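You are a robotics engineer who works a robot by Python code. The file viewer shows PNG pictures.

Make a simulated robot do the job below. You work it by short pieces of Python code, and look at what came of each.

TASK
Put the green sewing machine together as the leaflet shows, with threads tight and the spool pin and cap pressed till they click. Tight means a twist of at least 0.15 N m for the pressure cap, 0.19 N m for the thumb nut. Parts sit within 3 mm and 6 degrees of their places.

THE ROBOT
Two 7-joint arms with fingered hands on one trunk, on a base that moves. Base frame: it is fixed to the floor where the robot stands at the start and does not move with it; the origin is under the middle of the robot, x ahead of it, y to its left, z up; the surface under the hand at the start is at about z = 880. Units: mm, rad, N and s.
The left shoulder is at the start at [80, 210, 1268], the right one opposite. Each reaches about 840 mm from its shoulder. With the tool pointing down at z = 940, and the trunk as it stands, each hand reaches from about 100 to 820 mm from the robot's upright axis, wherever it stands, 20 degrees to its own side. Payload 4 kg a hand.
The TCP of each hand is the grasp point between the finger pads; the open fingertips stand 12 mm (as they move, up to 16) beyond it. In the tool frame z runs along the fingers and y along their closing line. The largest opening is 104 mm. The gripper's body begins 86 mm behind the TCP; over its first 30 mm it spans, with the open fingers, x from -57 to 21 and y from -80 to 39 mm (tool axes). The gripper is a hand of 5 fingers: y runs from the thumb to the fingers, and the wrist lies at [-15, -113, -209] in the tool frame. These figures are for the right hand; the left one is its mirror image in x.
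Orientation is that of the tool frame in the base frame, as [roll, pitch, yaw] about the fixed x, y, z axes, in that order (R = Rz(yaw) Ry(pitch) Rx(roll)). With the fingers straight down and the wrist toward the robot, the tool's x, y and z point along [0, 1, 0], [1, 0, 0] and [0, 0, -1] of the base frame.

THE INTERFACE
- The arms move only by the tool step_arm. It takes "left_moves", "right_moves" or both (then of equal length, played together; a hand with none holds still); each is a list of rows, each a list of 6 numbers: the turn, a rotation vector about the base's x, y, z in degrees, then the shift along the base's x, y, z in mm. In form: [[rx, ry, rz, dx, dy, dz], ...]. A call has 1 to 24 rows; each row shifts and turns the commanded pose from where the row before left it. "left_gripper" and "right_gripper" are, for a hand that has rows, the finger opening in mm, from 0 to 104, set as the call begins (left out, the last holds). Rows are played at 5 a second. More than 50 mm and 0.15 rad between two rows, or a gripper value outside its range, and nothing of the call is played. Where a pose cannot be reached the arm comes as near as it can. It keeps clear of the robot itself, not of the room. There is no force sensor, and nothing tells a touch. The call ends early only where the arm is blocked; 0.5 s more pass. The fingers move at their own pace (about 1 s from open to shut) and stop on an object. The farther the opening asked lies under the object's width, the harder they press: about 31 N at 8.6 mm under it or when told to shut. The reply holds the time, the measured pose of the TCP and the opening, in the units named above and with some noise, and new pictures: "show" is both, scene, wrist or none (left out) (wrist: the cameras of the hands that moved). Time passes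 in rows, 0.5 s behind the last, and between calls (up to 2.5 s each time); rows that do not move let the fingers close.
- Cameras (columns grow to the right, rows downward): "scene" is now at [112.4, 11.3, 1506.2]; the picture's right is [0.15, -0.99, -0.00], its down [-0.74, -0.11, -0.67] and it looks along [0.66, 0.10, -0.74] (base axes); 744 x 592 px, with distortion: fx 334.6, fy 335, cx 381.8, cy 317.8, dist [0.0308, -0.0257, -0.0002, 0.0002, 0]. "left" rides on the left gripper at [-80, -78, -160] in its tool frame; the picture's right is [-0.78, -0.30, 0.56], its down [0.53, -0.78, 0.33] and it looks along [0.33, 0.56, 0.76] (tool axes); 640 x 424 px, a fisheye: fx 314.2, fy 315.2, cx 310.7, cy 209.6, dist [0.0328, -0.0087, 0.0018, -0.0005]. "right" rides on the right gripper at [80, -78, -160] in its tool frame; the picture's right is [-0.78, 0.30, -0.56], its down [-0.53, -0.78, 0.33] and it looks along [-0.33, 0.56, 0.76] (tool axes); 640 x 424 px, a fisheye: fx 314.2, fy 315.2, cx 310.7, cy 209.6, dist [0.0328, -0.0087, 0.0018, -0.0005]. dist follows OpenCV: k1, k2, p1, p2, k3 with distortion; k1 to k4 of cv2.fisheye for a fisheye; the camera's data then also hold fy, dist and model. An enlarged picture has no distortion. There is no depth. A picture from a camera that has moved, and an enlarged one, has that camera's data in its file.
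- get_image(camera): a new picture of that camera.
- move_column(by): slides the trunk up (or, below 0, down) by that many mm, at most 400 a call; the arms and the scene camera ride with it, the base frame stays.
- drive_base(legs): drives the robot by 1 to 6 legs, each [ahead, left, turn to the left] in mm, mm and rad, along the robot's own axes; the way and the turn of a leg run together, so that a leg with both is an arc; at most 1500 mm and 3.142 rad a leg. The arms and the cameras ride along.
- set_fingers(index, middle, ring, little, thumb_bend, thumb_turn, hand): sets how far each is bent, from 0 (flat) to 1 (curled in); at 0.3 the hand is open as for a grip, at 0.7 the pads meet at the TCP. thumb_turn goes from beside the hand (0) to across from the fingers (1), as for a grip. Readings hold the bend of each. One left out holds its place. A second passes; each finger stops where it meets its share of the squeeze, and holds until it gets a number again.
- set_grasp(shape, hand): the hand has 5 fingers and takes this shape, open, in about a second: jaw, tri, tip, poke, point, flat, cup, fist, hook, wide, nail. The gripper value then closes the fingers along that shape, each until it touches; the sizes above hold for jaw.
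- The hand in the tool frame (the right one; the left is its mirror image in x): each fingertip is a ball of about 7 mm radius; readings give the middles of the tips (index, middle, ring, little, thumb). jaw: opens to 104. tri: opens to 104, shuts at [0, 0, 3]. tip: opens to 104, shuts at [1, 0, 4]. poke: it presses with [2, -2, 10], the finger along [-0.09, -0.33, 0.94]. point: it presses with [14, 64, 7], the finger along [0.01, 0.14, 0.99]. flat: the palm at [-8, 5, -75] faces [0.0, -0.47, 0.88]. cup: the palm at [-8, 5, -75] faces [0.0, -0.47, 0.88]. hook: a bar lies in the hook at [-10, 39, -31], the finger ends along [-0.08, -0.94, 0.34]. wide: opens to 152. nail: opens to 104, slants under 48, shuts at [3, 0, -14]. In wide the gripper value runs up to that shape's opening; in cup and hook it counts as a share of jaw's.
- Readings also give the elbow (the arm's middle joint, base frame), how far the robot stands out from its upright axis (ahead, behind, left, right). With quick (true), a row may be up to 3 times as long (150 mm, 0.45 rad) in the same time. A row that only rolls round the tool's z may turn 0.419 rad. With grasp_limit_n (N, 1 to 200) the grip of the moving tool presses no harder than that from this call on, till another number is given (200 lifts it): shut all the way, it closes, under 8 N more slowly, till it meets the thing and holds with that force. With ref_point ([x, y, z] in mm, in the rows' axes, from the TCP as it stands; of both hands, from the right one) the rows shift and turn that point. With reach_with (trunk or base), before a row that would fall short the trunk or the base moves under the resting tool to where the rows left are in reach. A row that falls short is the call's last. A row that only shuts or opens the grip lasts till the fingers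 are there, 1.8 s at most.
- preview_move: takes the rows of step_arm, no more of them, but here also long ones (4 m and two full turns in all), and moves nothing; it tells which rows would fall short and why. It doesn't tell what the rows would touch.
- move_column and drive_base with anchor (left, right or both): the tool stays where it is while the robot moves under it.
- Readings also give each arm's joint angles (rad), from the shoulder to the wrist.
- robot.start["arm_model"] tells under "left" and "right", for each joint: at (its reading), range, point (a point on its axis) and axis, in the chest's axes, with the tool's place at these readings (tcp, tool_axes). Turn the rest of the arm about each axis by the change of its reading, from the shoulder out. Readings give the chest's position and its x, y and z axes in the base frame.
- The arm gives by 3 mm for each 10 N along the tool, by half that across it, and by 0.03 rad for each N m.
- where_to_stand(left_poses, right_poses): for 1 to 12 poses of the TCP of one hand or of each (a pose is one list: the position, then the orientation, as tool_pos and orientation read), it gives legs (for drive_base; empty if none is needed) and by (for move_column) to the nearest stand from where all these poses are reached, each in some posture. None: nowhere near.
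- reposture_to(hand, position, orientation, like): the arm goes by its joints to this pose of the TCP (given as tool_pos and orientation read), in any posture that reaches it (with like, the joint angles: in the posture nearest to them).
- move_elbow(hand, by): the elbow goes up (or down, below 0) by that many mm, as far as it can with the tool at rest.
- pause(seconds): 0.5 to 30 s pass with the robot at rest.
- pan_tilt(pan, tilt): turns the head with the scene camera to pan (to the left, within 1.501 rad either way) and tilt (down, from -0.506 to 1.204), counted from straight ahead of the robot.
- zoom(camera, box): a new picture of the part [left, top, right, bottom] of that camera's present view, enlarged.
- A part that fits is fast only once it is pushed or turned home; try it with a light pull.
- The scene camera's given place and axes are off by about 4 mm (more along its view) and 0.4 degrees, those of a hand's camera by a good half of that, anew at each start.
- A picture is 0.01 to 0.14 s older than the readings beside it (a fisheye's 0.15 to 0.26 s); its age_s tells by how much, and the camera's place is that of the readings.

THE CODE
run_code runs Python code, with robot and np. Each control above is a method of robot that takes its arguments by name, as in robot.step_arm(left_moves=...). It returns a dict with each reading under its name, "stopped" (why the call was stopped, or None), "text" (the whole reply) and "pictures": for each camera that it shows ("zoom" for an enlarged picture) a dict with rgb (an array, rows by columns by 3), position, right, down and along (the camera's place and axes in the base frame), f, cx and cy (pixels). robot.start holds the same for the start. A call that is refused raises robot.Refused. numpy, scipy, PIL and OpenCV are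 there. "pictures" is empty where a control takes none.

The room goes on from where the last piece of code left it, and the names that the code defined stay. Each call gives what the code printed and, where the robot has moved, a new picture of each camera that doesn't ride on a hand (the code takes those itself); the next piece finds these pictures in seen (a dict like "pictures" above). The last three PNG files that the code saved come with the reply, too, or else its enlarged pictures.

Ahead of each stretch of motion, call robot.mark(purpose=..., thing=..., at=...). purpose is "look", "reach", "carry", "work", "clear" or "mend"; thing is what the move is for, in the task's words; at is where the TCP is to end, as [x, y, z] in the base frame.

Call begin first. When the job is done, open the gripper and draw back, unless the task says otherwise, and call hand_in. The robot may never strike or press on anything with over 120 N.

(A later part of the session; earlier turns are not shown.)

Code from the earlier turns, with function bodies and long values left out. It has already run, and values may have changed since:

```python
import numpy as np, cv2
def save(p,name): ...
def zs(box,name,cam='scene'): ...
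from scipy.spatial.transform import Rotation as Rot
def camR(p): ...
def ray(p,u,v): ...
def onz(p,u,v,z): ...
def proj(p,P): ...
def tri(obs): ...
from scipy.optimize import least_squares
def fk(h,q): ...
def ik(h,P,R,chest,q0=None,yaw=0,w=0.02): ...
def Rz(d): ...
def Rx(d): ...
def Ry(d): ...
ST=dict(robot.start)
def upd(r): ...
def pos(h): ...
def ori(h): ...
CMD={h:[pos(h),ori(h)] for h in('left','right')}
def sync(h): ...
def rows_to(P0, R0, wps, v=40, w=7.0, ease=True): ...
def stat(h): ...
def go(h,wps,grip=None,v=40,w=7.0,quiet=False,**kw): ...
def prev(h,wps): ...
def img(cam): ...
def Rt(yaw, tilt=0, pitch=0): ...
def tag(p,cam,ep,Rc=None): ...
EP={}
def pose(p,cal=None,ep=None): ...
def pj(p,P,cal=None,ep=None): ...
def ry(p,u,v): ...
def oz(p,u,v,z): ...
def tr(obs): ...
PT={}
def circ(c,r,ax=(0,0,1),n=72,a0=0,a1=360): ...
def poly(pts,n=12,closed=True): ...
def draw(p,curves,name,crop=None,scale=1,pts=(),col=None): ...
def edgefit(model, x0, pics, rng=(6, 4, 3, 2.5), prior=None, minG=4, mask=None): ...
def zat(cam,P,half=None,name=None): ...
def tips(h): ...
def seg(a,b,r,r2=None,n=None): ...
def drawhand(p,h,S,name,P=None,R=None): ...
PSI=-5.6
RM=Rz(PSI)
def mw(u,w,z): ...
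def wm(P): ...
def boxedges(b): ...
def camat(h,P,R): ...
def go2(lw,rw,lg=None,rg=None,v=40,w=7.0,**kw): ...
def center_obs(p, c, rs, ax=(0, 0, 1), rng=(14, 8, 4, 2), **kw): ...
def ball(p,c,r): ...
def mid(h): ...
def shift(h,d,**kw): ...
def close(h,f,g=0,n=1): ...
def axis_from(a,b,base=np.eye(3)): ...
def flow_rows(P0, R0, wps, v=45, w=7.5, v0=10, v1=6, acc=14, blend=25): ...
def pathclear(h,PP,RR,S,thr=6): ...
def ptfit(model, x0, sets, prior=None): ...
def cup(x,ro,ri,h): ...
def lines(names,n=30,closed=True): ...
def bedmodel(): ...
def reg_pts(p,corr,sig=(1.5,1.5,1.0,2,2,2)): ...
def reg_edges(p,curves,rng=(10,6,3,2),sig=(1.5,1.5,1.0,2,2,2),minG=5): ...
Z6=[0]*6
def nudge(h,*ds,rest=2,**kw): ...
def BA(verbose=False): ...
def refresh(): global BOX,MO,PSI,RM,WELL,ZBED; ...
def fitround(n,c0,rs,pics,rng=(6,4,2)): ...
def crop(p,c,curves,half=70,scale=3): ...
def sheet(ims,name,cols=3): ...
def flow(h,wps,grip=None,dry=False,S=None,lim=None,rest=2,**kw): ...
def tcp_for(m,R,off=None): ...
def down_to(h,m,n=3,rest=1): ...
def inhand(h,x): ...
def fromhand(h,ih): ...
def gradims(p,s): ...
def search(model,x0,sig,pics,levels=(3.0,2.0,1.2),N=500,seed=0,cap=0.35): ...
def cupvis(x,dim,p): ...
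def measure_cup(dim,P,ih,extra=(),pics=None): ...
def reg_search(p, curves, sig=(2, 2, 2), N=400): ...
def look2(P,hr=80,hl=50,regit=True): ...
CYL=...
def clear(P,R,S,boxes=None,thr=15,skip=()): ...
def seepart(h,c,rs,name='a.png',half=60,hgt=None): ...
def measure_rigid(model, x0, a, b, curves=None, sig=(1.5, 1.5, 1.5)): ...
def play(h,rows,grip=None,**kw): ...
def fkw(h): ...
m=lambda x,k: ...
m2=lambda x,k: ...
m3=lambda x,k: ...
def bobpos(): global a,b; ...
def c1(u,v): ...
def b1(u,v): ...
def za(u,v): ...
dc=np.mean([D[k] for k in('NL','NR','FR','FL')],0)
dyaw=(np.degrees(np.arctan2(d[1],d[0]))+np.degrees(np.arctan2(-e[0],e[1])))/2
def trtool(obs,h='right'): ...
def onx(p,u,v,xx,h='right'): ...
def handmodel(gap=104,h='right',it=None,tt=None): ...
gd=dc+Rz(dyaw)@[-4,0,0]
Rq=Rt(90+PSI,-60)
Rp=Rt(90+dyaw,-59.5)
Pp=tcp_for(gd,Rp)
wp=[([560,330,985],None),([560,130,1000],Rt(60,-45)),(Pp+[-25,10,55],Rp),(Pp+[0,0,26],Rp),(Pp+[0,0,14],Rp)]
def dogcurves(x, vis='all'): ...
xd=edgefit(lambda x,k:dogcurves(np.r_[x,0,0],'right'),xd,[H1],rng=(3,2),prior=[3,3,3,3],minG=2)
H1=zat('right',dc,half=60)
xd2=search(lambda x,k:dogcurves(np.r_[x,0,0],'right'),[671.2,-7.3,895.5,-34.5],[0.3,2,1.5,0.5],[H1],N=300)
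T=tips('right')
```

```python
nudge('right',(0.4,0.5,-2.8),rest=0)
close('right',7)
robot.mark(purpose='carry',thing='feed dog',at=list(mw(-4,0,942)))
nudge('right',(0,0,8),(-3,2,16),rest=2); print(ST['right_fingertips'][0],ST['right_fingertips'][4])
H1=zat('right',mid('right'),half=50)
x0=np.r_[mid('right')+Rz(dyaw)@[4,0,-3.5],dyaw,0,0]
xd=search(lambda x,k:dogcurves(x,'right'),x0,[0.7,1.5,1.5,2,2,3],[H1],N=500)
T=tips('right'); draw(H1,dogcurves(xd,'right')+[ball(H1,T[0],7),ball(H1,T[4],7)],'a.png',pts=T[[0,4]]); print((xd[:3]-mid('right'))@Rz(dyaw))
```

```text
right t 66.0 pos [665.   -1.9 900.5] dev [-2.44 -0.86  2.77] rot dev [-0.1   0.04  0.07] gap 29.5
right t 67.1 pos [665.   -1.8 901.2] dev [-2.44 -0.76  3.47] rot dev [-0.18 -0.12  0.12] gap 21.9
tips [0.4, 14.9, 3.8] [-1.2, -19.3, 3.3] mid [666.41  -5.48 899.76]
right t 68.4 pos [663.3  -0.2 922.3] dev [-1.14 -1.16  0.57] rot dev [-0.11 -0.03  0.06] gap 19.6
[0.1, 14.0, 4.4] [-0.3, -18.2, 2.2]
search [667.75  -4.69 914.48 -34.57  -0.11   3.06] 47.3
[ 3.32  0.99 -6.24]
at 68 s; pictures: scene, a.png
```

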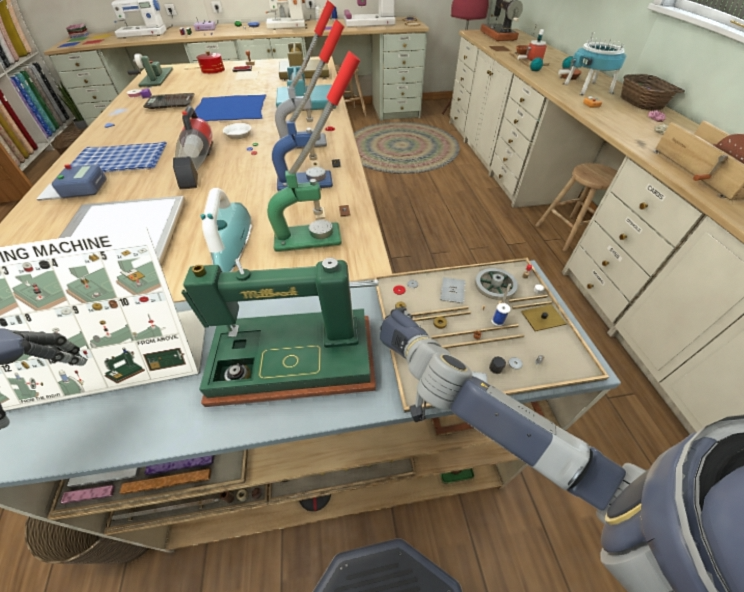

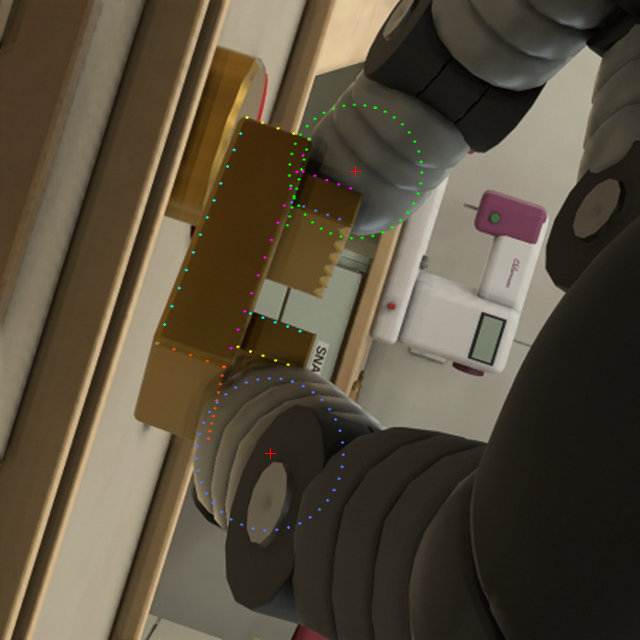

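```python
def toolpose(h,x): return ori(h).T@(x[:3]-pos(h)), ori(h).T@(Rz(x[3])@Ry(x[5])@Rx(x[4]))
def eul(R):
    y,p,r=Rot.from_matrix(R).as_euler('ZYX',degrees=True); return np.array([y,r,p])
DH=toolpose('right',xd)
Rq=Rz(PSI)@DH[1].T; print(eul(Rq@Rt(90+PSI,-60).T))
Rq=Rt(90+PSI-0.5,-62.5)
def tcp_part(X,R,ih): return np.array(X)-R@ih[0]
Ph=tcp_part(mw(-9,0,931.6+6.7+3.5),Rq,DH)
print(clear(Ph,Rq,handmodel(19)),clear(tcp_part(mw(0,0,931.6+6.7+1),Rq,DH),Rq,handmodel(19)))
wp=[(CMD['right'][0]+[-50,15,45],None),([535,150,985],Rt(72,-61)),(Ph+RM@[-85,-30,22],Rq),(Ph+RM@[-35,0,6],Rq),(Ph,Rq)]
flow('right',wp,v=38)
print(ST['right_fingertips'][0],ST['right_fingertips'][4])
a=zat('right',mw(-10,0,940),half=65,name='a.png'); b=zat('left',mw(-15,0,945),half=45,name='b.png'); c_=zat('left',mw(-25,10,1000),half=70,name='c.png')
```

```text
[-0.54 -0.2  -2.64]
{'head': (8.4, [-44, 19, -50]), 'rail': (8.7, [-44, 19, -50]), 'foot': (14.7, [0, -17, 2]), 'bedR': (14.0, [0, -28, -20]), 'bedL': (12.3, [3, 26, -13]), 'recB': (8.1, [1, 16, 4]), 'recL': (14.7, [3, 26, -13])} {'head': (1.8, [-44, 19, -50]), 'rail': (1.9, [-44, 19, -50]), 'foot': (14.0, [0, -22, -8]), 'bedR': (11.9, [0, -28, -20]), 'bedL': (10.4, [4, 29, -20]), 'recB': (5.6, [1, 16, 4]), 'recL': (14.3, [5, 31, -27])}
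rows 17 near {}
right t 72.5 pos [666.  362.2 949.3] dev [ 0.26 -0.14  0.  ] rot dev [-0.19  0.12  0.25] gap 15.0
[0.1, 14.0, 4.4] [0.0, -16.4, 2.4]
at 73 s; pictures: scene, a.png, b.png, c.png
```

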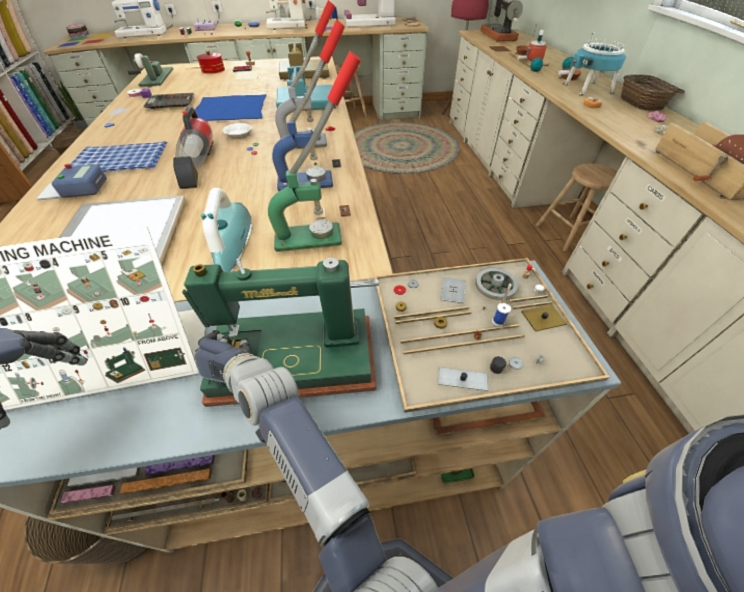

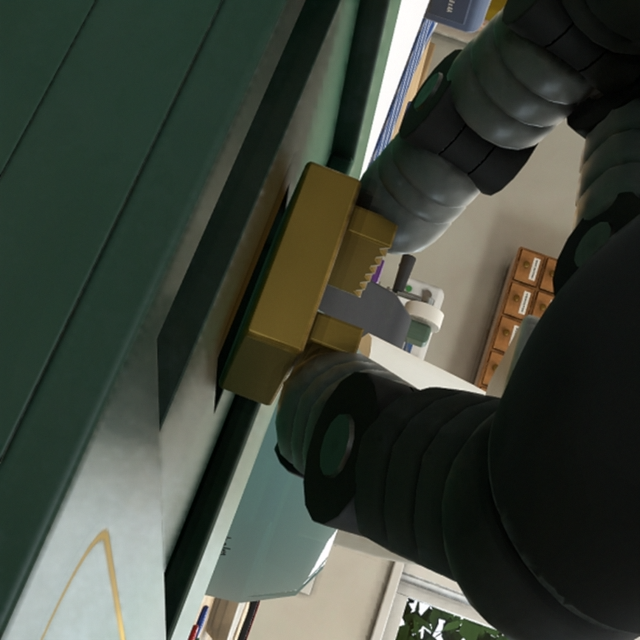

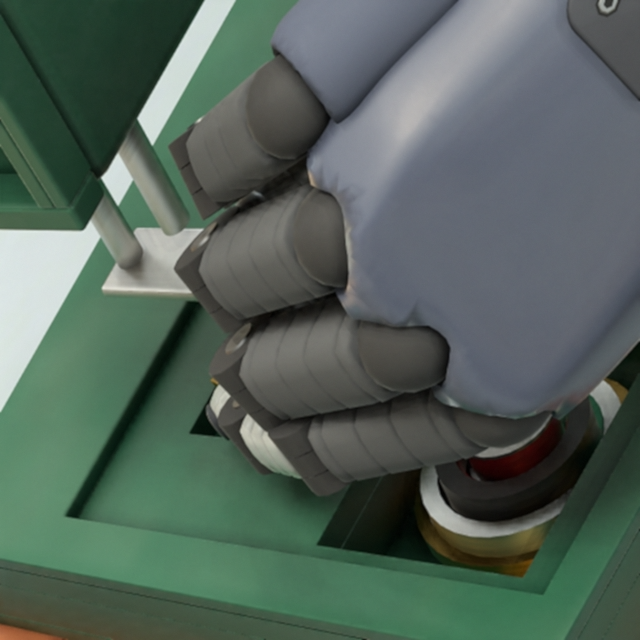

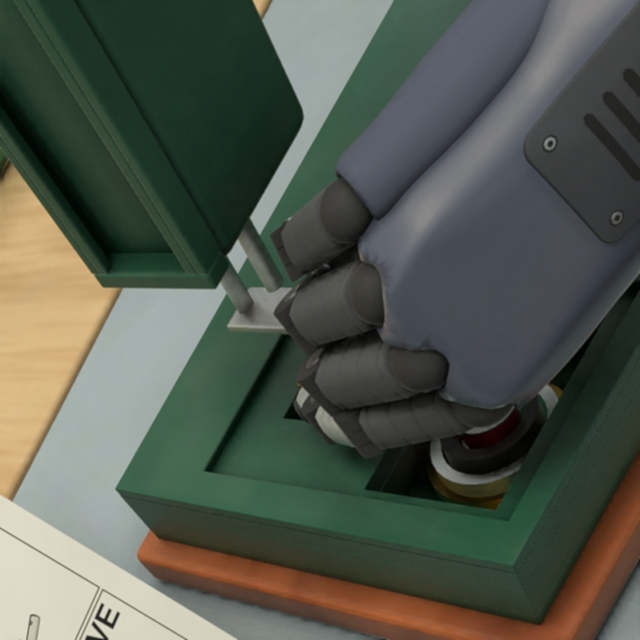

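```python
s_=zat('scene',mw(-15,0,945),name='a.png')
draw(s_,[np.vstack(bedmodel())],'a.png',crop=(220,150,560,420),scale=3)
```

```text
at 73 s; pictures: a.png
```

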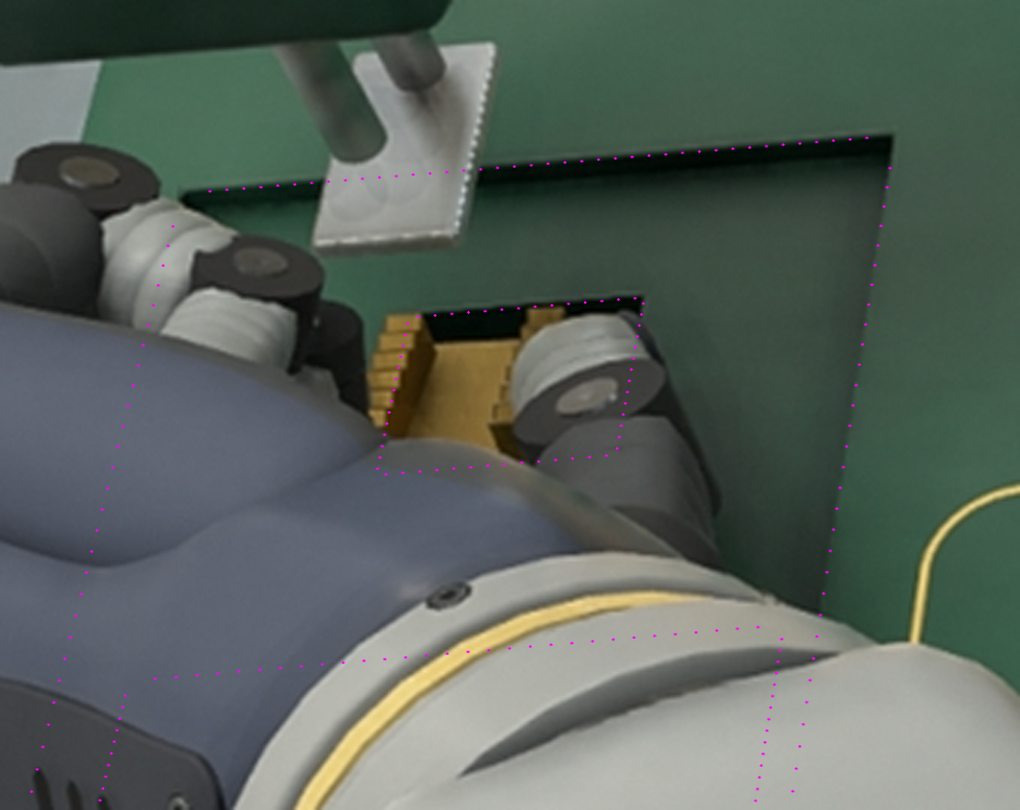

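```python
reg_edges(s_,lines(['recBL','recBR','recFR'],50,closed=False)+lines(['pkBL','pkBR'],14,closed=False)+[np.linspace(PT['footFL'],PT['footFR'],14)],rng=(3,2),sig=(0.7,0.7,0.5,1,1,1))
def low(n): return np.r_[PT[n][:2],931.57]
def lowedges():
    L=lambda a,b,n=25:np.linspace(a,b,n)
    return [L(PT['wBL'],PT['wBR'],40),L(PT['recBL'],PT['recBR'],40),L(low('recBL'),low('recBR'),40),L(PT['recFR'],PT['recBR'],40),L(PT['recFL'],PT['recFR'],40),L(PT['pkFL'],PT['pkFR'],14),L(PT['pkFR'],PT['pkBR'],10),L(PT['recBL'],PT['recFL'],30),L(PT['bedFL'],mw(-101.5,-60,ZBED),40)]
draw(a,lowedges(),'a.png',scale=1.5,pts=[PT[n] for n in('recBR','recBL','pkFL','pkFR','pkBR','wBR','recFR')])
```

```text
reg ('scene', 72.5) [-0.09  0.02 -0.03 -0.02  0.2   0.08] med 0.2 n 74
at 73 s; pictures: a.png
```

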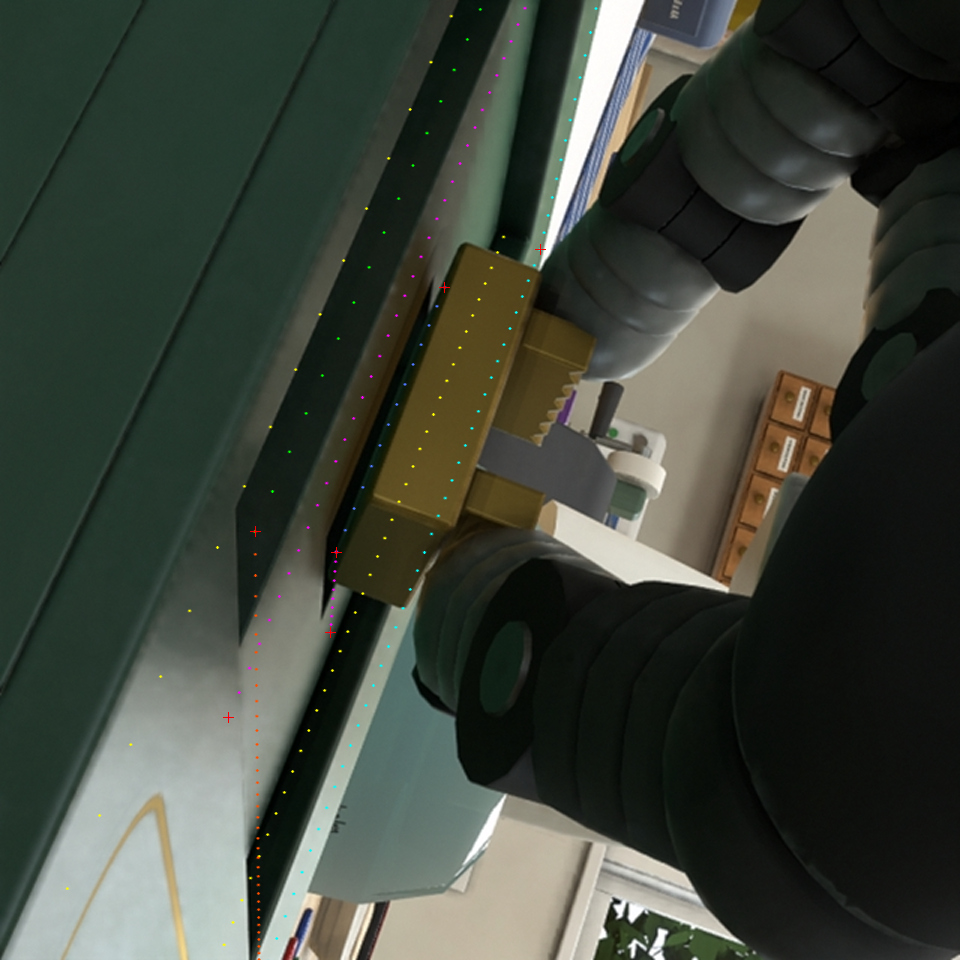

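```python
reg_pts(a,[('recFR',(157,336.5)),('pkFR',(218,358.5)),('pkBR',(214.5,413)),('pkFL',(289,184.5)),('recBL',(353,159)),(low('recBL'),(331,157))])
def dogm(x,k):
    R=Rz(x[3])@Ry(x[5])@Rx(x[4]); f=lambda a,b,n=10:x[:3]+np.linspace(a,b,n)@R.T
    L,W,Hb,Hr=10.85,12.75,6.7,6.6
    if k==0:
        return [f([-L,-W,0],[-L,W,0],14),f([-L,-W,-Hb],[-L,W,-Hb],14),f([-L,W,0],[-L,W,-Hb],6),f([-L,-W,0],[-L,-W,-Hb],6),f([-L,-W,-Hb],[L,-W,-Hb]),f([L,-W,0],[L,-W,-Hb],6),f([9.25,6.25,0.5],[9.25,6.25,5],5),f([-9.25,-6.25,0.5],[-9.25,-6.25,5.5],5)]
    return [f([L,-5,0],[L,5,0],14),f([-5,6.25,0],[9,6.25,0],12),f([-5,6.25,Hr],[9,6.25,Hr],10),f([-5,9.85,Hr],[9,9.85,Hr],10),f([9.25,6.4,Hr+0.2],[9.25,9.7,Hr+0.2],6),f([9.25,-6.4,Hr+0.2],[9.25,-9.7,Hr+0.2],6),f([-6,-6.25,Hr],[8,-6.25,Hr],8)]
def fitdog(x0,sig=(1.5,1.5,1.5,1.5,1.5,2)):
    x=search(dogm,x0,sig,[a,s_],N=600); x=edgefit(dogm,x,[a,s_],rng=(3,2),minG=2)
    print('dog',wm(x[:3]),'yaw',x[3]-PSI,'roll,pitch',x[4:],'bottom over floor',x[2]-6.7-931.57)
    sheet([crop(a,x[:3],dogm(x,0)+lowedges()[5:7],half=180,scale=2),crop(s_,x[:3],dogm(x,1)+[np.vstack(bedmodel()[8:])],half=60,scale=6)],'a.png',2); return x
def fromtool(h,ih): return np.r_[pos(h)+ori(h)@ih[0],eul(ori(h)@ih[1])]
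xd=fitdog(fromtool('right',DH)+np.r_[EP[a['ep']][:3],0,0,0])
```

```text
reg ('right', 72.5) [-0.97 -1.14  1.58  0.11  1.45  0.59] res [ 0.3  0.2 -0.7  0.1 -0.4  0.   0.5 -0.5  1.3  1.8 -0.9 -4.6]
search [671.93 360.69 940.04  -8.06  -0.81   6.1 ] 102.8
fit [671.35 360.57 939.96  -8.04  -1.13   6.72] med res 0.48 n 127
dog [ -9.84  -0.04 939.96] yaw -2.3740671427641082 roll,pitch [-1.13  6.72] bottom over floor 1.6908071038984644
at 73 s; pictures: a.png
```

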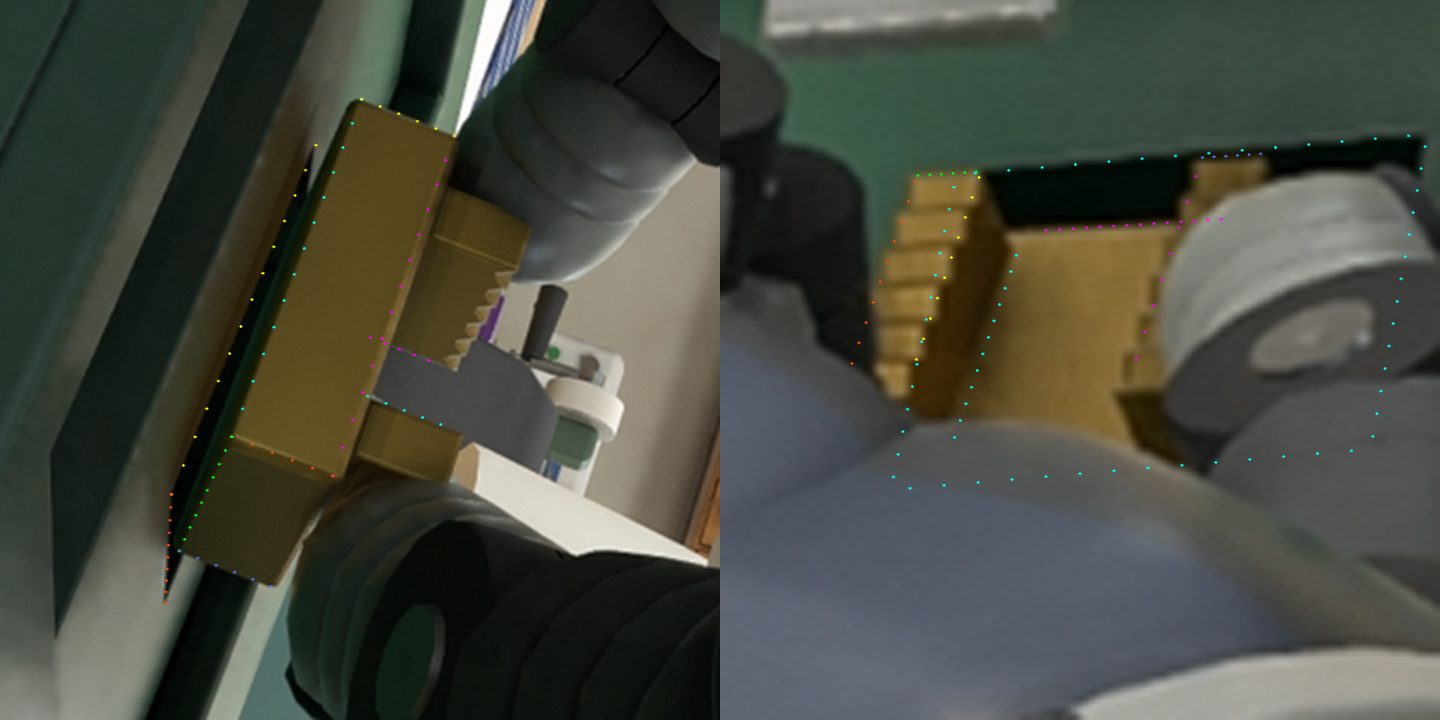

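```python
def dogpts(x,Hb=6.7,L=10.9,W=12.8):
    R=Rz(x[3])@Ry(x[5])@Rx(x[4]); return x[:3]+np.array([[-L,W,0],[-L,W,-Hb],[-L,-W,0],[-L,-W,-Hb],[L,-W,0],[L,-W,-Hb]])@R.T
uv=np.array([(360.5,180),(310,160.5),(304.5,349),(247,331),(268.5,404.5),(223,388.5)])
def f(x):
    r1=(pj(a,dogpts(x,x[6]))-uv).ravel()
    return np.r_[r1,(pj(s_,x[:3]+Rz(x[3])@Ry(x[5])@Rx(x[4])@[9.25,0,6.8])-pj(s_,xd[:3]+Rz(xd[3])@Ry(xd[5])@Rx(xd[4])@[9.25,0,6.8])).ravel()*3]
s=least_squares(f,np.r_[xd,6.7]); print(wm(s.x[:3]),s.x[3]-PSI,s.x[4:],np.round(s.fun,1))
```

```text
[-10.03  -0.09 940.25] -2.8036382145301673 [-2.15  7.11  7.09] [-0.4 -1.2  0.7 -0.6 -2.   1.3  1.8 -0.7  1.3  1.9 -2.2 -0.2 -0.8 -0.2]
at 73 s; pictures: none, as the robot has not moved
```

```python
def adjust(h,center,dR,d,n=2,rest=2,**kw):
    # turn the held part by dR about its own centre and shift it by d
    P0,R0=CMD[h]; off=pos(h)-np.array(center)
    P1=P0+np.array(d)+dR@off-off
    rows,_,_=rows_to(P0,R0,[(P1,dR@R0)],v=max(np.linalg.norm(P1-P0)/n,1e-3),w=6)
    r=play(h,rows+[Z6]*rest,**kw); stat(h); return r
dR=Rz(PSI)@Ry(5)@(Rz(-8.2)@Ry(6.9)@Rx(-1.6)).T
adjust('right',xd[:3],dR,RM@[7.5,0,0.3])
def lookdog(x0):
    global a,s_
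    a=zat('right',mw(-10,0,940),half=65); s_=zat('scene',mw(-15,0,945))
    reg_edges(s_,lines(['recBL','recBR','recFR'],50,closed=False)+lines(['pkBL','pkBR'],14,closed=False)+[np.linspace(PT['footFL'],PT['footFR'],14)],rng=(3,2),sig=(0.7,0.7,0.5,1,1,1))
    x=search(lambda x,k:[c-x for c in lowedges()],[0,0,0],[0.5,1.5,1.5],[a],N=300); EP[a['ep']]=np.r_[x,0,0,0]
    draw(a,lowedges(),'b.png',scale=1.3)
    return fitdog(x0)
xd=lookdog(np.r_[xd[:3]+RM@[7.5,0,0.3],PSI,0,5])
```

```text
right t 73.5 pos [673.4 361.5 949.5] dev [0.59 0.35 0.07] rot dev [-0.06 -0.44  0.1 ] gap 12.7
reg ('scene', 73.5) [-0.09  0.   -0.03 -0.04  0.22  0.05] med 0.17 n 52
search [-0.73 -1.97  2.21] 173.1
search [676.49 358.27 940.41  -4.15   5.45   6.86] 75.7
fit [675.83 358.24 940.62  -3.02   6.44   6.66] med res 0.67 n 96
dog [ -5.16  -1.92 940.62] yaw 2.648195835409008 roll,pitch [6.44 6.66] bottom over floor 2.345188943818812
at 73 s; pictures: scene, b.png, a.png
```

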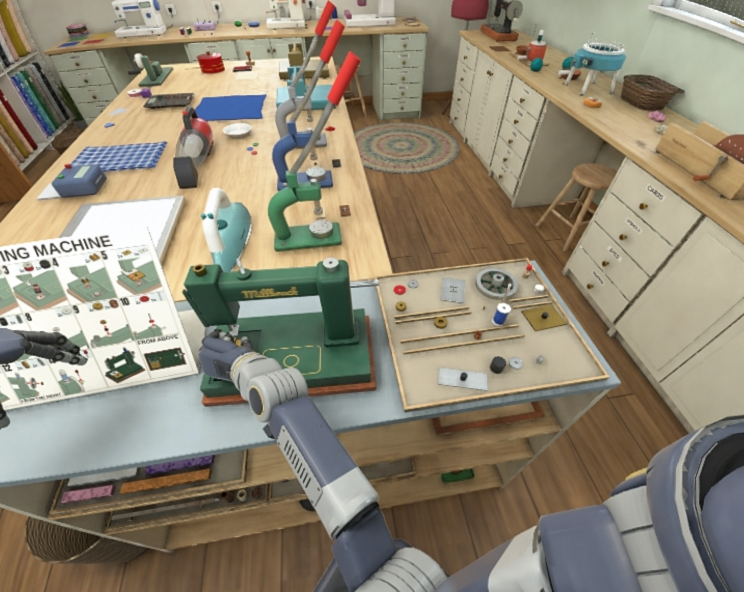

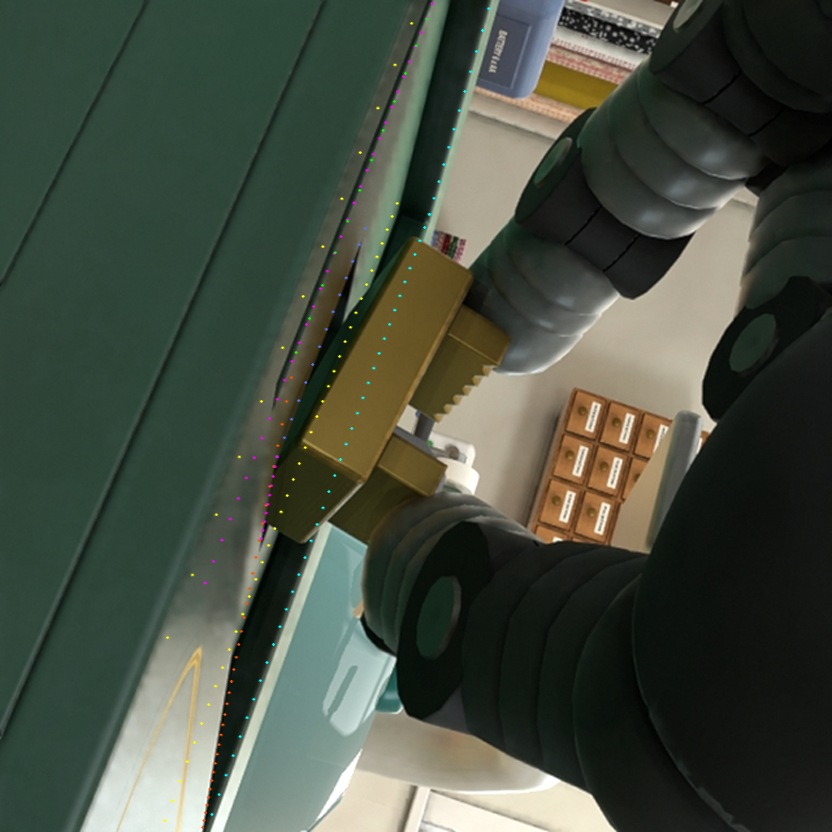

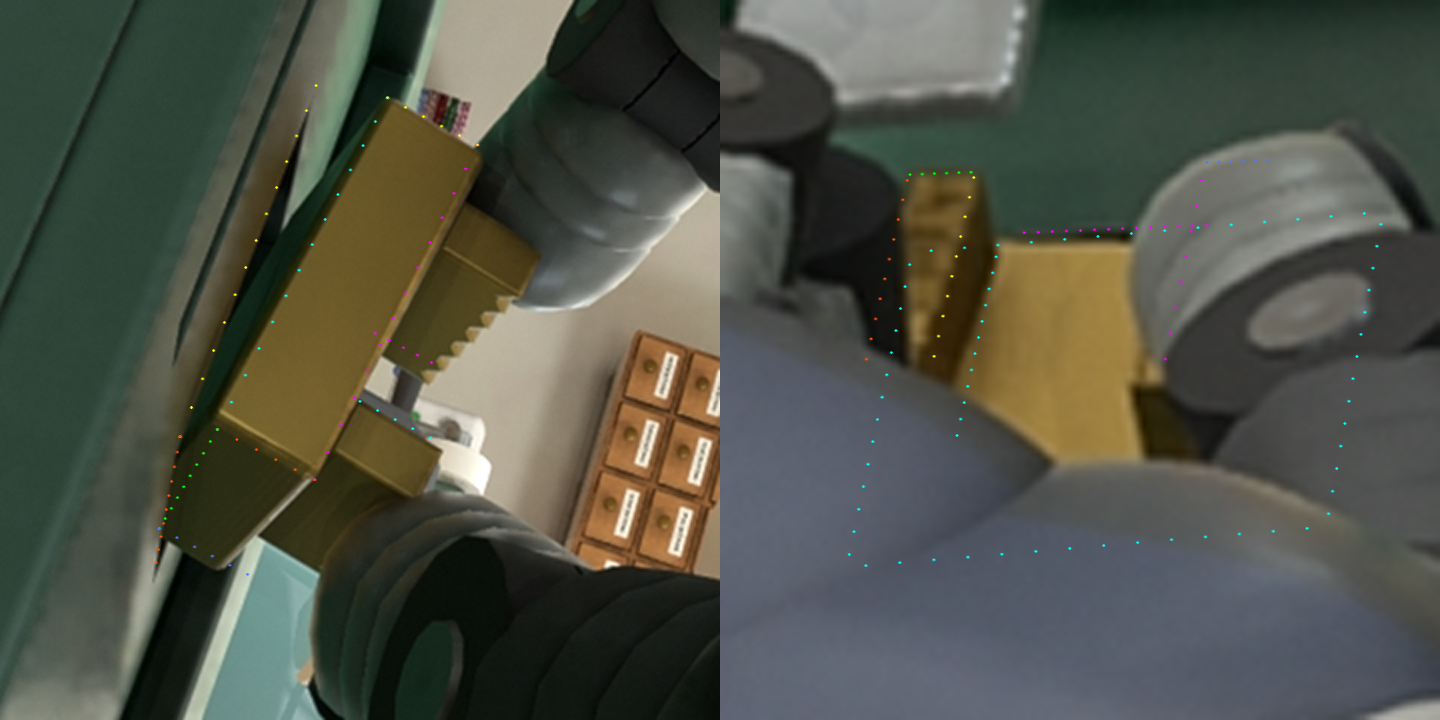

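```python
uv=np.array([(364.5,210),(319,182),(278.3,370.6),(232,340.6),(233.7,417.5)])
u0,v0=pj(s_,xd[:3])[0]; u0=int(u0-60);v0=int(v0-60)
S=lambda u,v:(u0+(u-720+.5)/6-.5,v0+(v+.5)/6-.5)
def f(x):
    R=Rz(x[3])@Ry(x[5])@Rx(x[4]); g=lambda p:pj(s_,x[:3]+R@np.array(p))[0]
    r1=(pj(a,dogpts(x,7.0)[:5])-uv).ravel()
    return np.r_[r1,2*(g([9.25,6.25,0])-S(995,258)),2*(g([9.25,8,6.8])-S(943,173)),2*(g([-9.25,-6.25,6.4])-S(1132,386)),2*(g([10.9,0,0])[1]-S(1080,243)[1])]
s=least_squares(f,np.r_[xd[:3],PSI,8,10]); xd=s.x; print(wm(s.x[:3]),s.x[3]-PSI,s.x[4:],np.round(s.fun,1))
R=Rz(xd[3])@Ry(xd[5])@Rx(xd[4])
for c in ([10.9,12.8,-7],[10.9,-12.8,-7],[-10.9,12.8,-7],[-10.9,-12.8,-7]): print(wm(xd[:3]+R@c)-[0,0,931.57])
sheet([crop(a,xd[:3],dogm(xd,0)+lowedges()[5:7],half=180,scale=2),crop(s_,xd[:3],dogm(xd,1)+[np.vstack(bedmodel()[8:])],half=60,scale=6)],'a.png',2)
print(ST['right_fingertips'])
```

```text
[ -4.35  -1.44 939.93] 2.0402748882677706 [ 7.39 11.56] [-0.2 -3.7  0.2 -2.6  2.8 -0.3  0.1  1.1  0.5 -3.3  1.7 -0.6  2.  -1.6  6.7 -0.  -2.5]
[ 4.78 12.49  0.99]
[  5.02 -12.91  -2.24]
[-16.57  11.72   5.36]
[-16.32 -13.67   2.13]
[[1.3, 13.4, 4.4], [-8.3, -3.3, -53.8], [-24.8, -6.3, -60.4], [-37.2, -7.3, -67.2], [-1.6, -15.9, 3.0]]
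at 73 s; pictures: a.png
```

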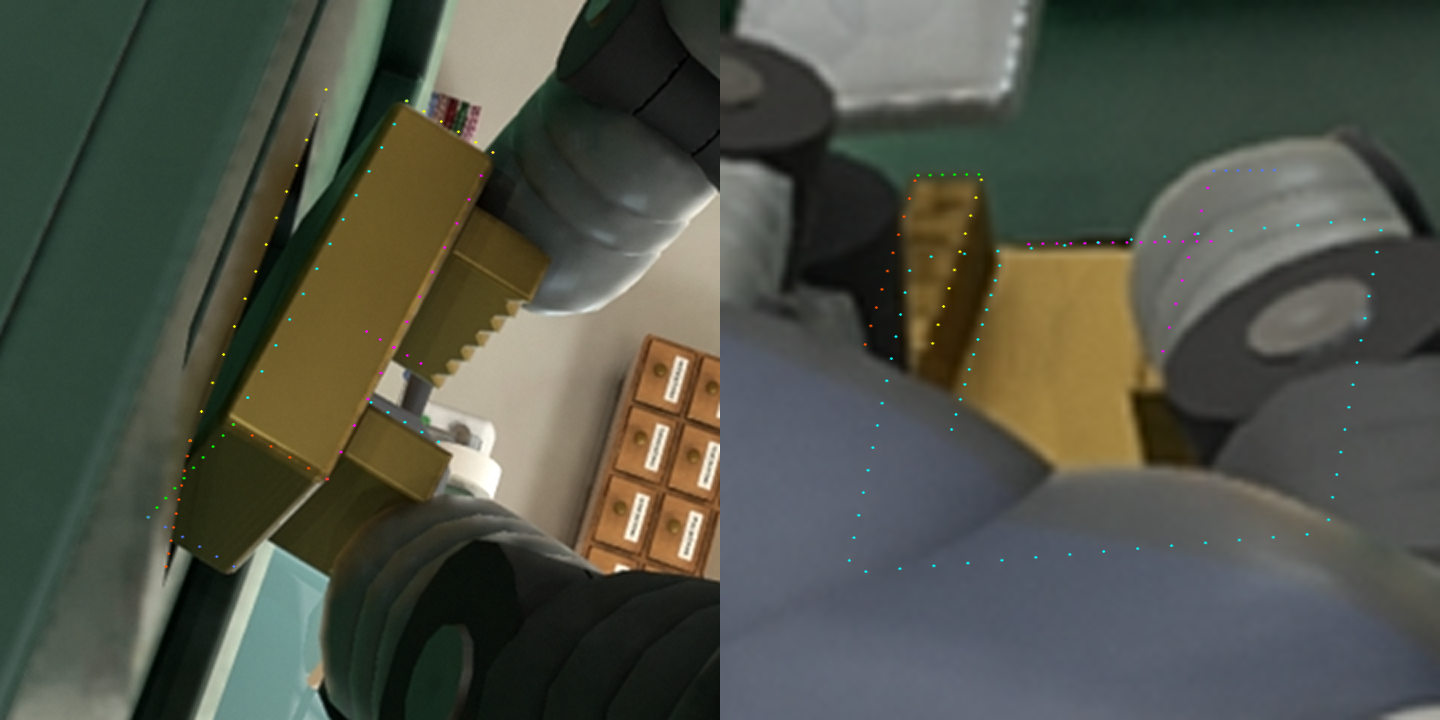

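```python
nudge('right',RM@[3.2,0.6,-0.8],RM@[2.8,0.1,-1.6],rest=1)
robot.mark(purpose='clear',thing='feed dog',at=list(mw(-45,0,960)))
play('right',[Z6],grip=30); stat('right')
nudge('right',RM@[-6,0,3],RM@[-20,0,5],rest=2)
a=zat('right',mw(-5,0,936),half=50,name='a.png'); s_=zat('scene',mw(-15,0,945)); b=zat('left',mw(0,0,935),half=45)
sheet([crop(s_,mw(0,0,935),[np.vstack(bedmodel()[8:])],half=60,scale=6),crop(b,mw(0,0,935),[],half=120,scale=3)],'b.png',2)
```

```text
right t 74.5 pos [677.4 362.9 949. ] dev [-1.45  1.64  1.97] rot dev [ 0.04 -0.23  0.15] gap 11.2
right t 75.8 pos [675.7 362.3 945.6] dev [-3.15  1.04 -1.43] rot dev [ 0.07 -0.06  0.15] gap 30.9
right t 77.0 pos [652.4 363.5 954.5] dev [-0.58 -0.32 -0.53] rot dev [-0.13 -0.03  0.13] gap 30.9
at 77 s; pictures: scene, a.png, b.png
```

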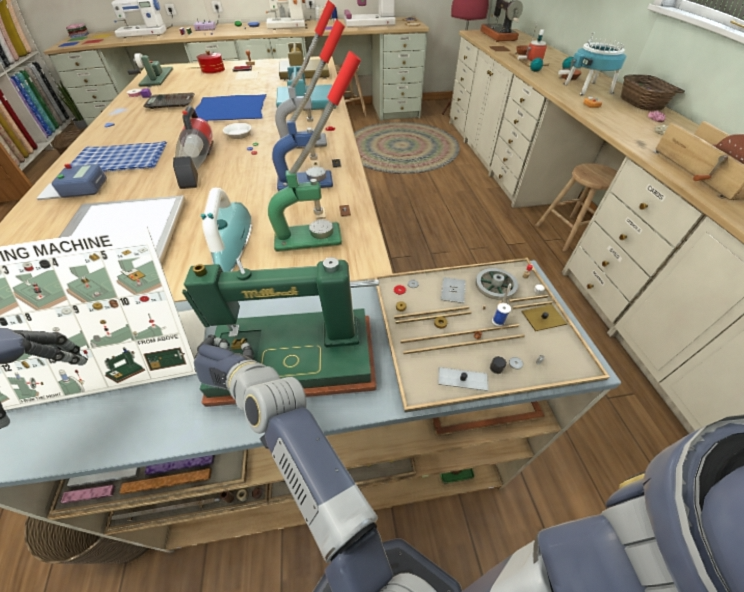

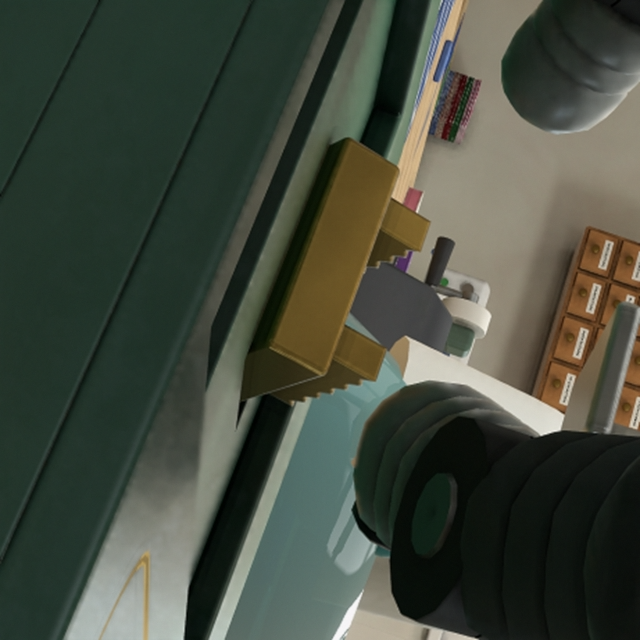

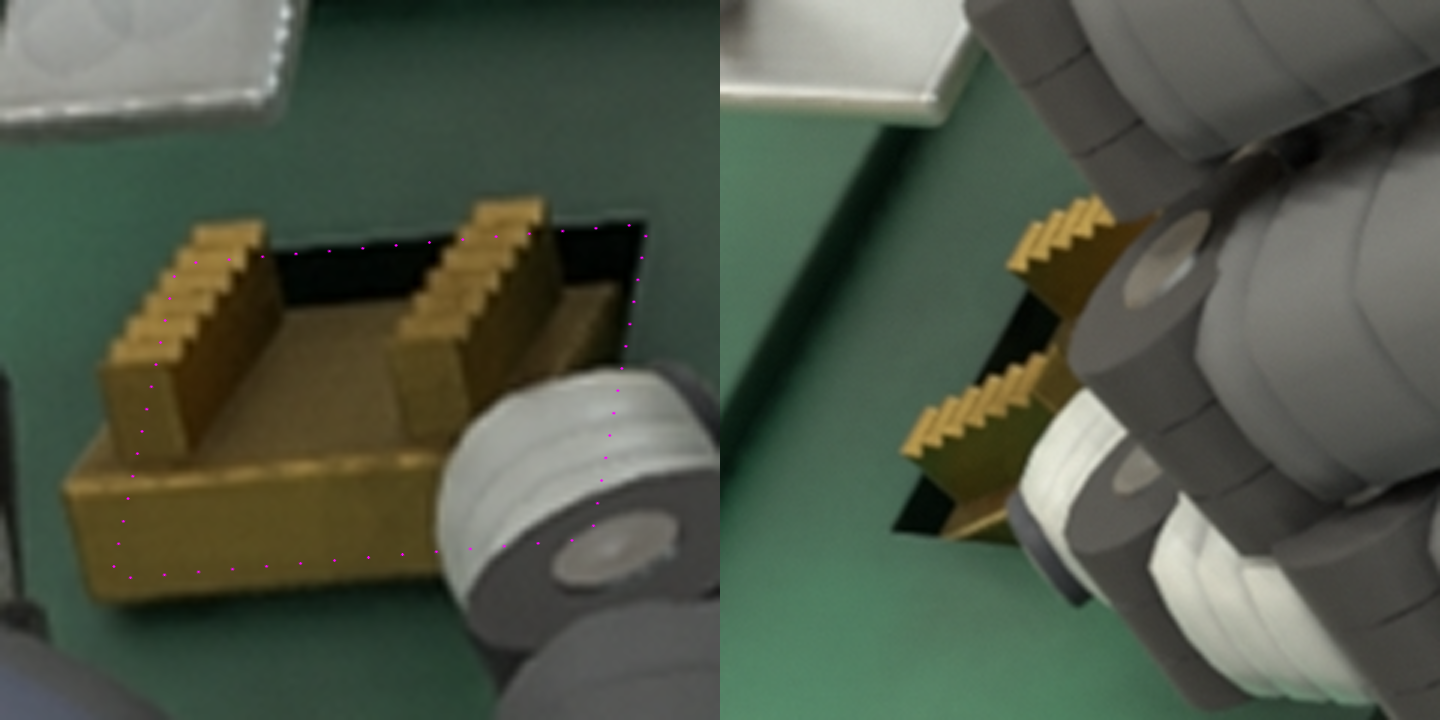

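```python
x=search(lambda x,k:[c-x for c in lowedges()],[0,0,0],[0.5,1.5,1.5],[a],N=300); EP[a['ep']]=np.r_[x,0,0,0]
u0,v0=pj(s_,mw(0,0,935))[0]; u0=int(u0-60);v0=int(v0-60)
S=lambda u,v:(u0+(u+.5)/6-.5,v0+(v+.5)/6-.5)
uv=np.array([(399,168),(347,138),(325,376),(270,346)])
def f(x):
    R=Rz(x[3])@Ry(x[5])@Rx(x[4]); g=lambda p:pj(s_,x[:3]+R@np.array(p))[0]
    return np.r_[(pj(a,dogpts(x,7.0)[:4])-uv).ravel()*0.5,2*(g([-10.9,12.8,0])-S(63,485)),2*(g([-10.9,12.8,-7])-S(92,603)),2*(g([10.9,-12.8,0])-S(620,282)),2*(g([-9.25,6.25,0])-S(188,455)),2*(g([9.25,6.25,0])-S(285,315))]
s=least_squares(f,np.r_[mw(-2,0,935),PSI,0,20]); xd=s.x; print(wm(s.x[:3]),s.x[3]-PSI,s.x[4:],np.round(s.fun,1))
R=Rz(xd[3])@Ry(xd[5])@Rx(xd[4])
for c in ([10.9,12.8,-7],[10.9,-12.8,-7],[10.9,0,0],[-10.9,12.8,-7],[-10.9,-12.8,-7],[-10.9,0,0],[-9.25,8,6.5]): print(c,wm(xd[:3]+R@c)-[0,0,931.57])
print(wm(mid('right')+EP[a['ep']][:3])-[0,0,931.57])
```

```text
search [ 0.37 -2.22  0.78] 167.3
[ -0.76   0.77 934.78] 1.1385528082836203 [-0.32 28.41] [-0.3 -0.5  1.5 -0.3 -0.5 -1.   0.5 -0.5  0.3  0.2  0.  -2.6  1.3 -2.3  0.9  1.9 -0.6  2.2]
[10.9, 12.8, -7] [ 5.21 13.66 -8.19]
[10.9, -12.8, -7] [  5.79 -11.94  -8.07]
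[10.9, 0, 0] [ 8.83  0.96 -1.97]
[-10.9, 12.8, -7] [-13.96  13.27   2.18]
[-10.9, -12.8, -7] [-13.38 -12.32   2.3 ]
[-10.9, 0, 0] [-10.34   0.58   8.4 ]
[-9.25, 8, 6.5] [-5.98  8.71 13.29]
[-25.55  -1.54  22.23]
at 77 s; pictures: none, as the robot has not moved
```

```python
robot.mark(purpose='work',thing='feed dog',at=list(mw(-16,0,942)))
nudge('right',RM@[1,1.5,-5],RM@[1.5,0.5,-4.5],RM@[1,0,-2],Z6,RM@[3,0,-0.3],RM@[2.5,0,-0.7],RM@[2,0,-0.8],rest=2,grip=4)
def lookd():
    global a,s_,b
    a=zat('right',mw(-5,0,936),half=50,name='a.png'); s_=zat('scene',mw(-15,0,945)); b=zat('left',mw(0,0,935),half=45)
    x=search(lambda x,k:[c-x for c in lowedges()],[0,0,0],[0.5,1.5,1.5],[a],N=200); EP[a['ep']]=np.r_[x,0,0,0]
    print(wm(mid('right')+EP[a['ep']][:3])-[0,0,931.57])
    sheet([crop(s_,mw(0,0,935),[np.vstack(bedmodel()[8:])],half=60,scale=6),crop(b,mw(0,0,935),[],half=120,scale=3)],'b.png',2)
lookd()
```

```text
right t 79.0 pos [662.6 364.9 942. ] dev [-1.52  0.17  0.27] rot dev [-0.13 -0.03  0.13] gap 3.9
search [-0.29 -3.42 -0.52] 113.4
[-15.82   0.13   7.49]
at 79 s; pictures: scene, a.png, b.png
```

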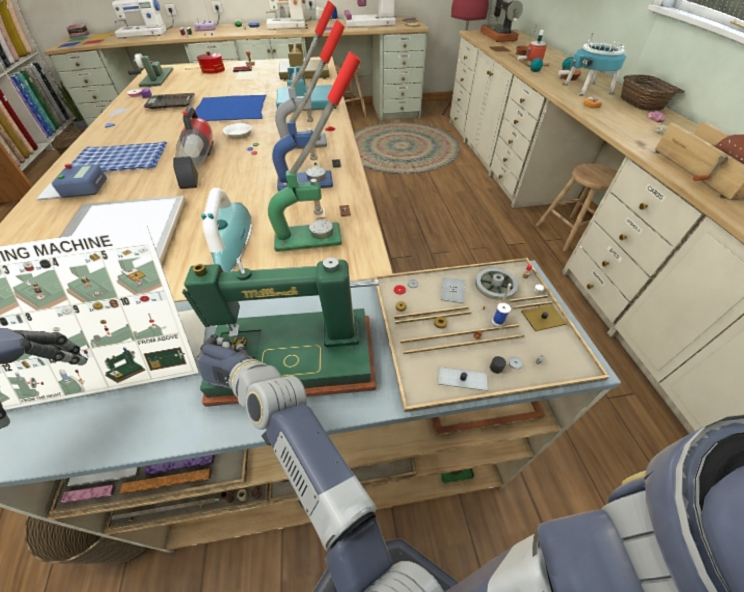

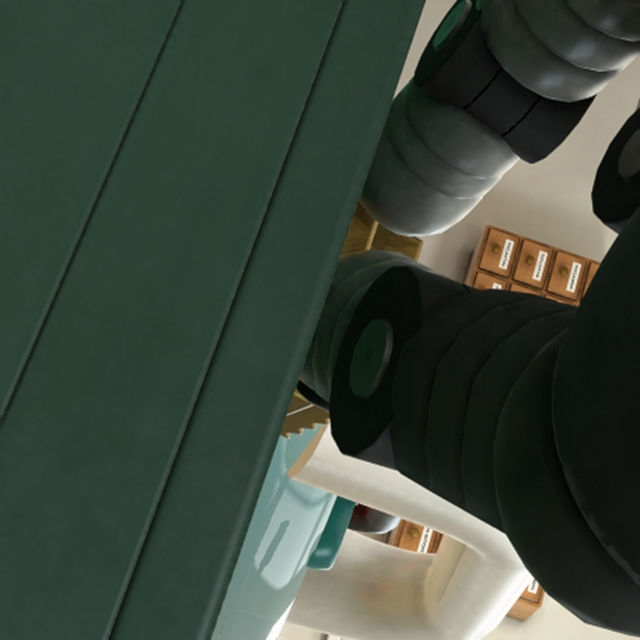

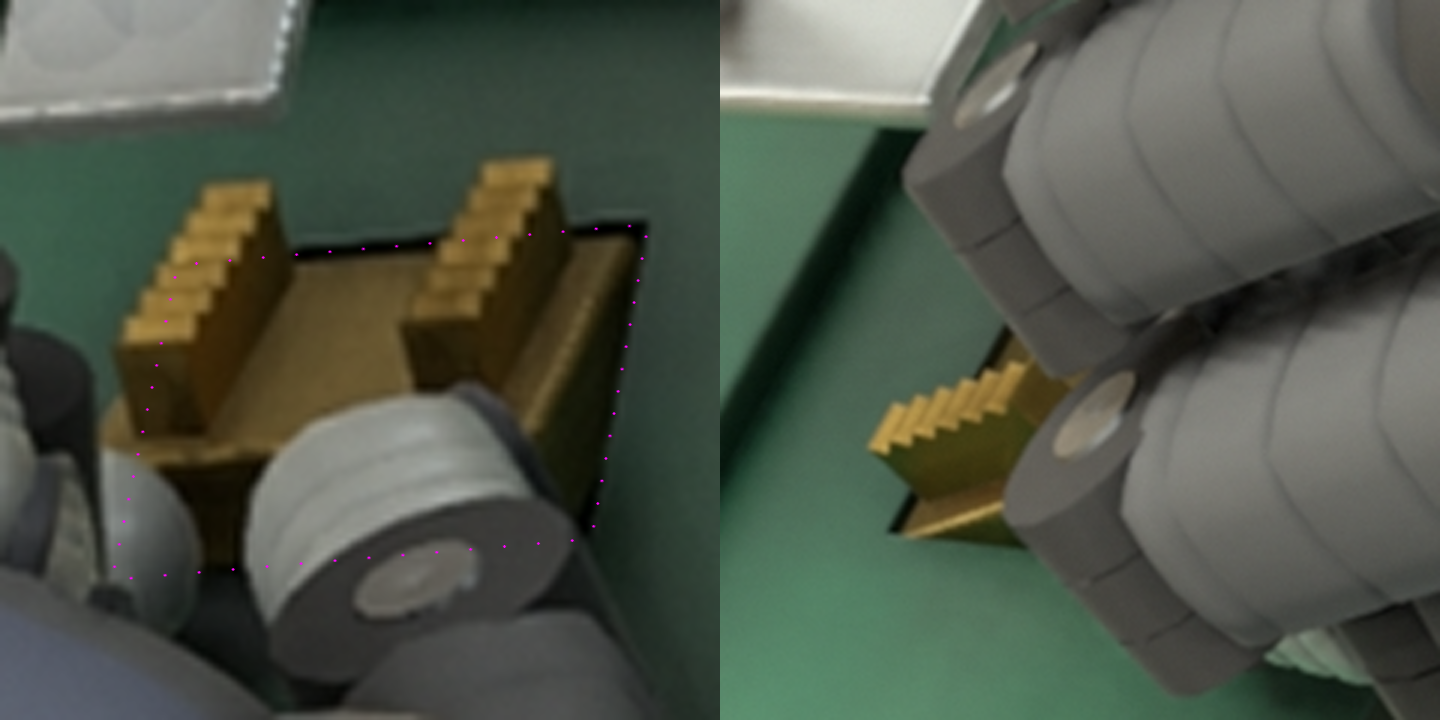

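```python
nudge('right',RM@[1.2,0,0],Z6,RM@[-2.5,0,1],RM@[-1,0,8],rest=2)
lookd()
```

```text
right t 80.5 pos [662.  364.  951.8] dev [ 0.17 -0.95  1.07] rot dev [-0.13 -0.03  0.13] gap 2.1
search [ 0.46 -1.88  0.77] 141.2
[-15.52   0.38  19.24]
at 81 s; pictures: scene, a.png, b.png
```

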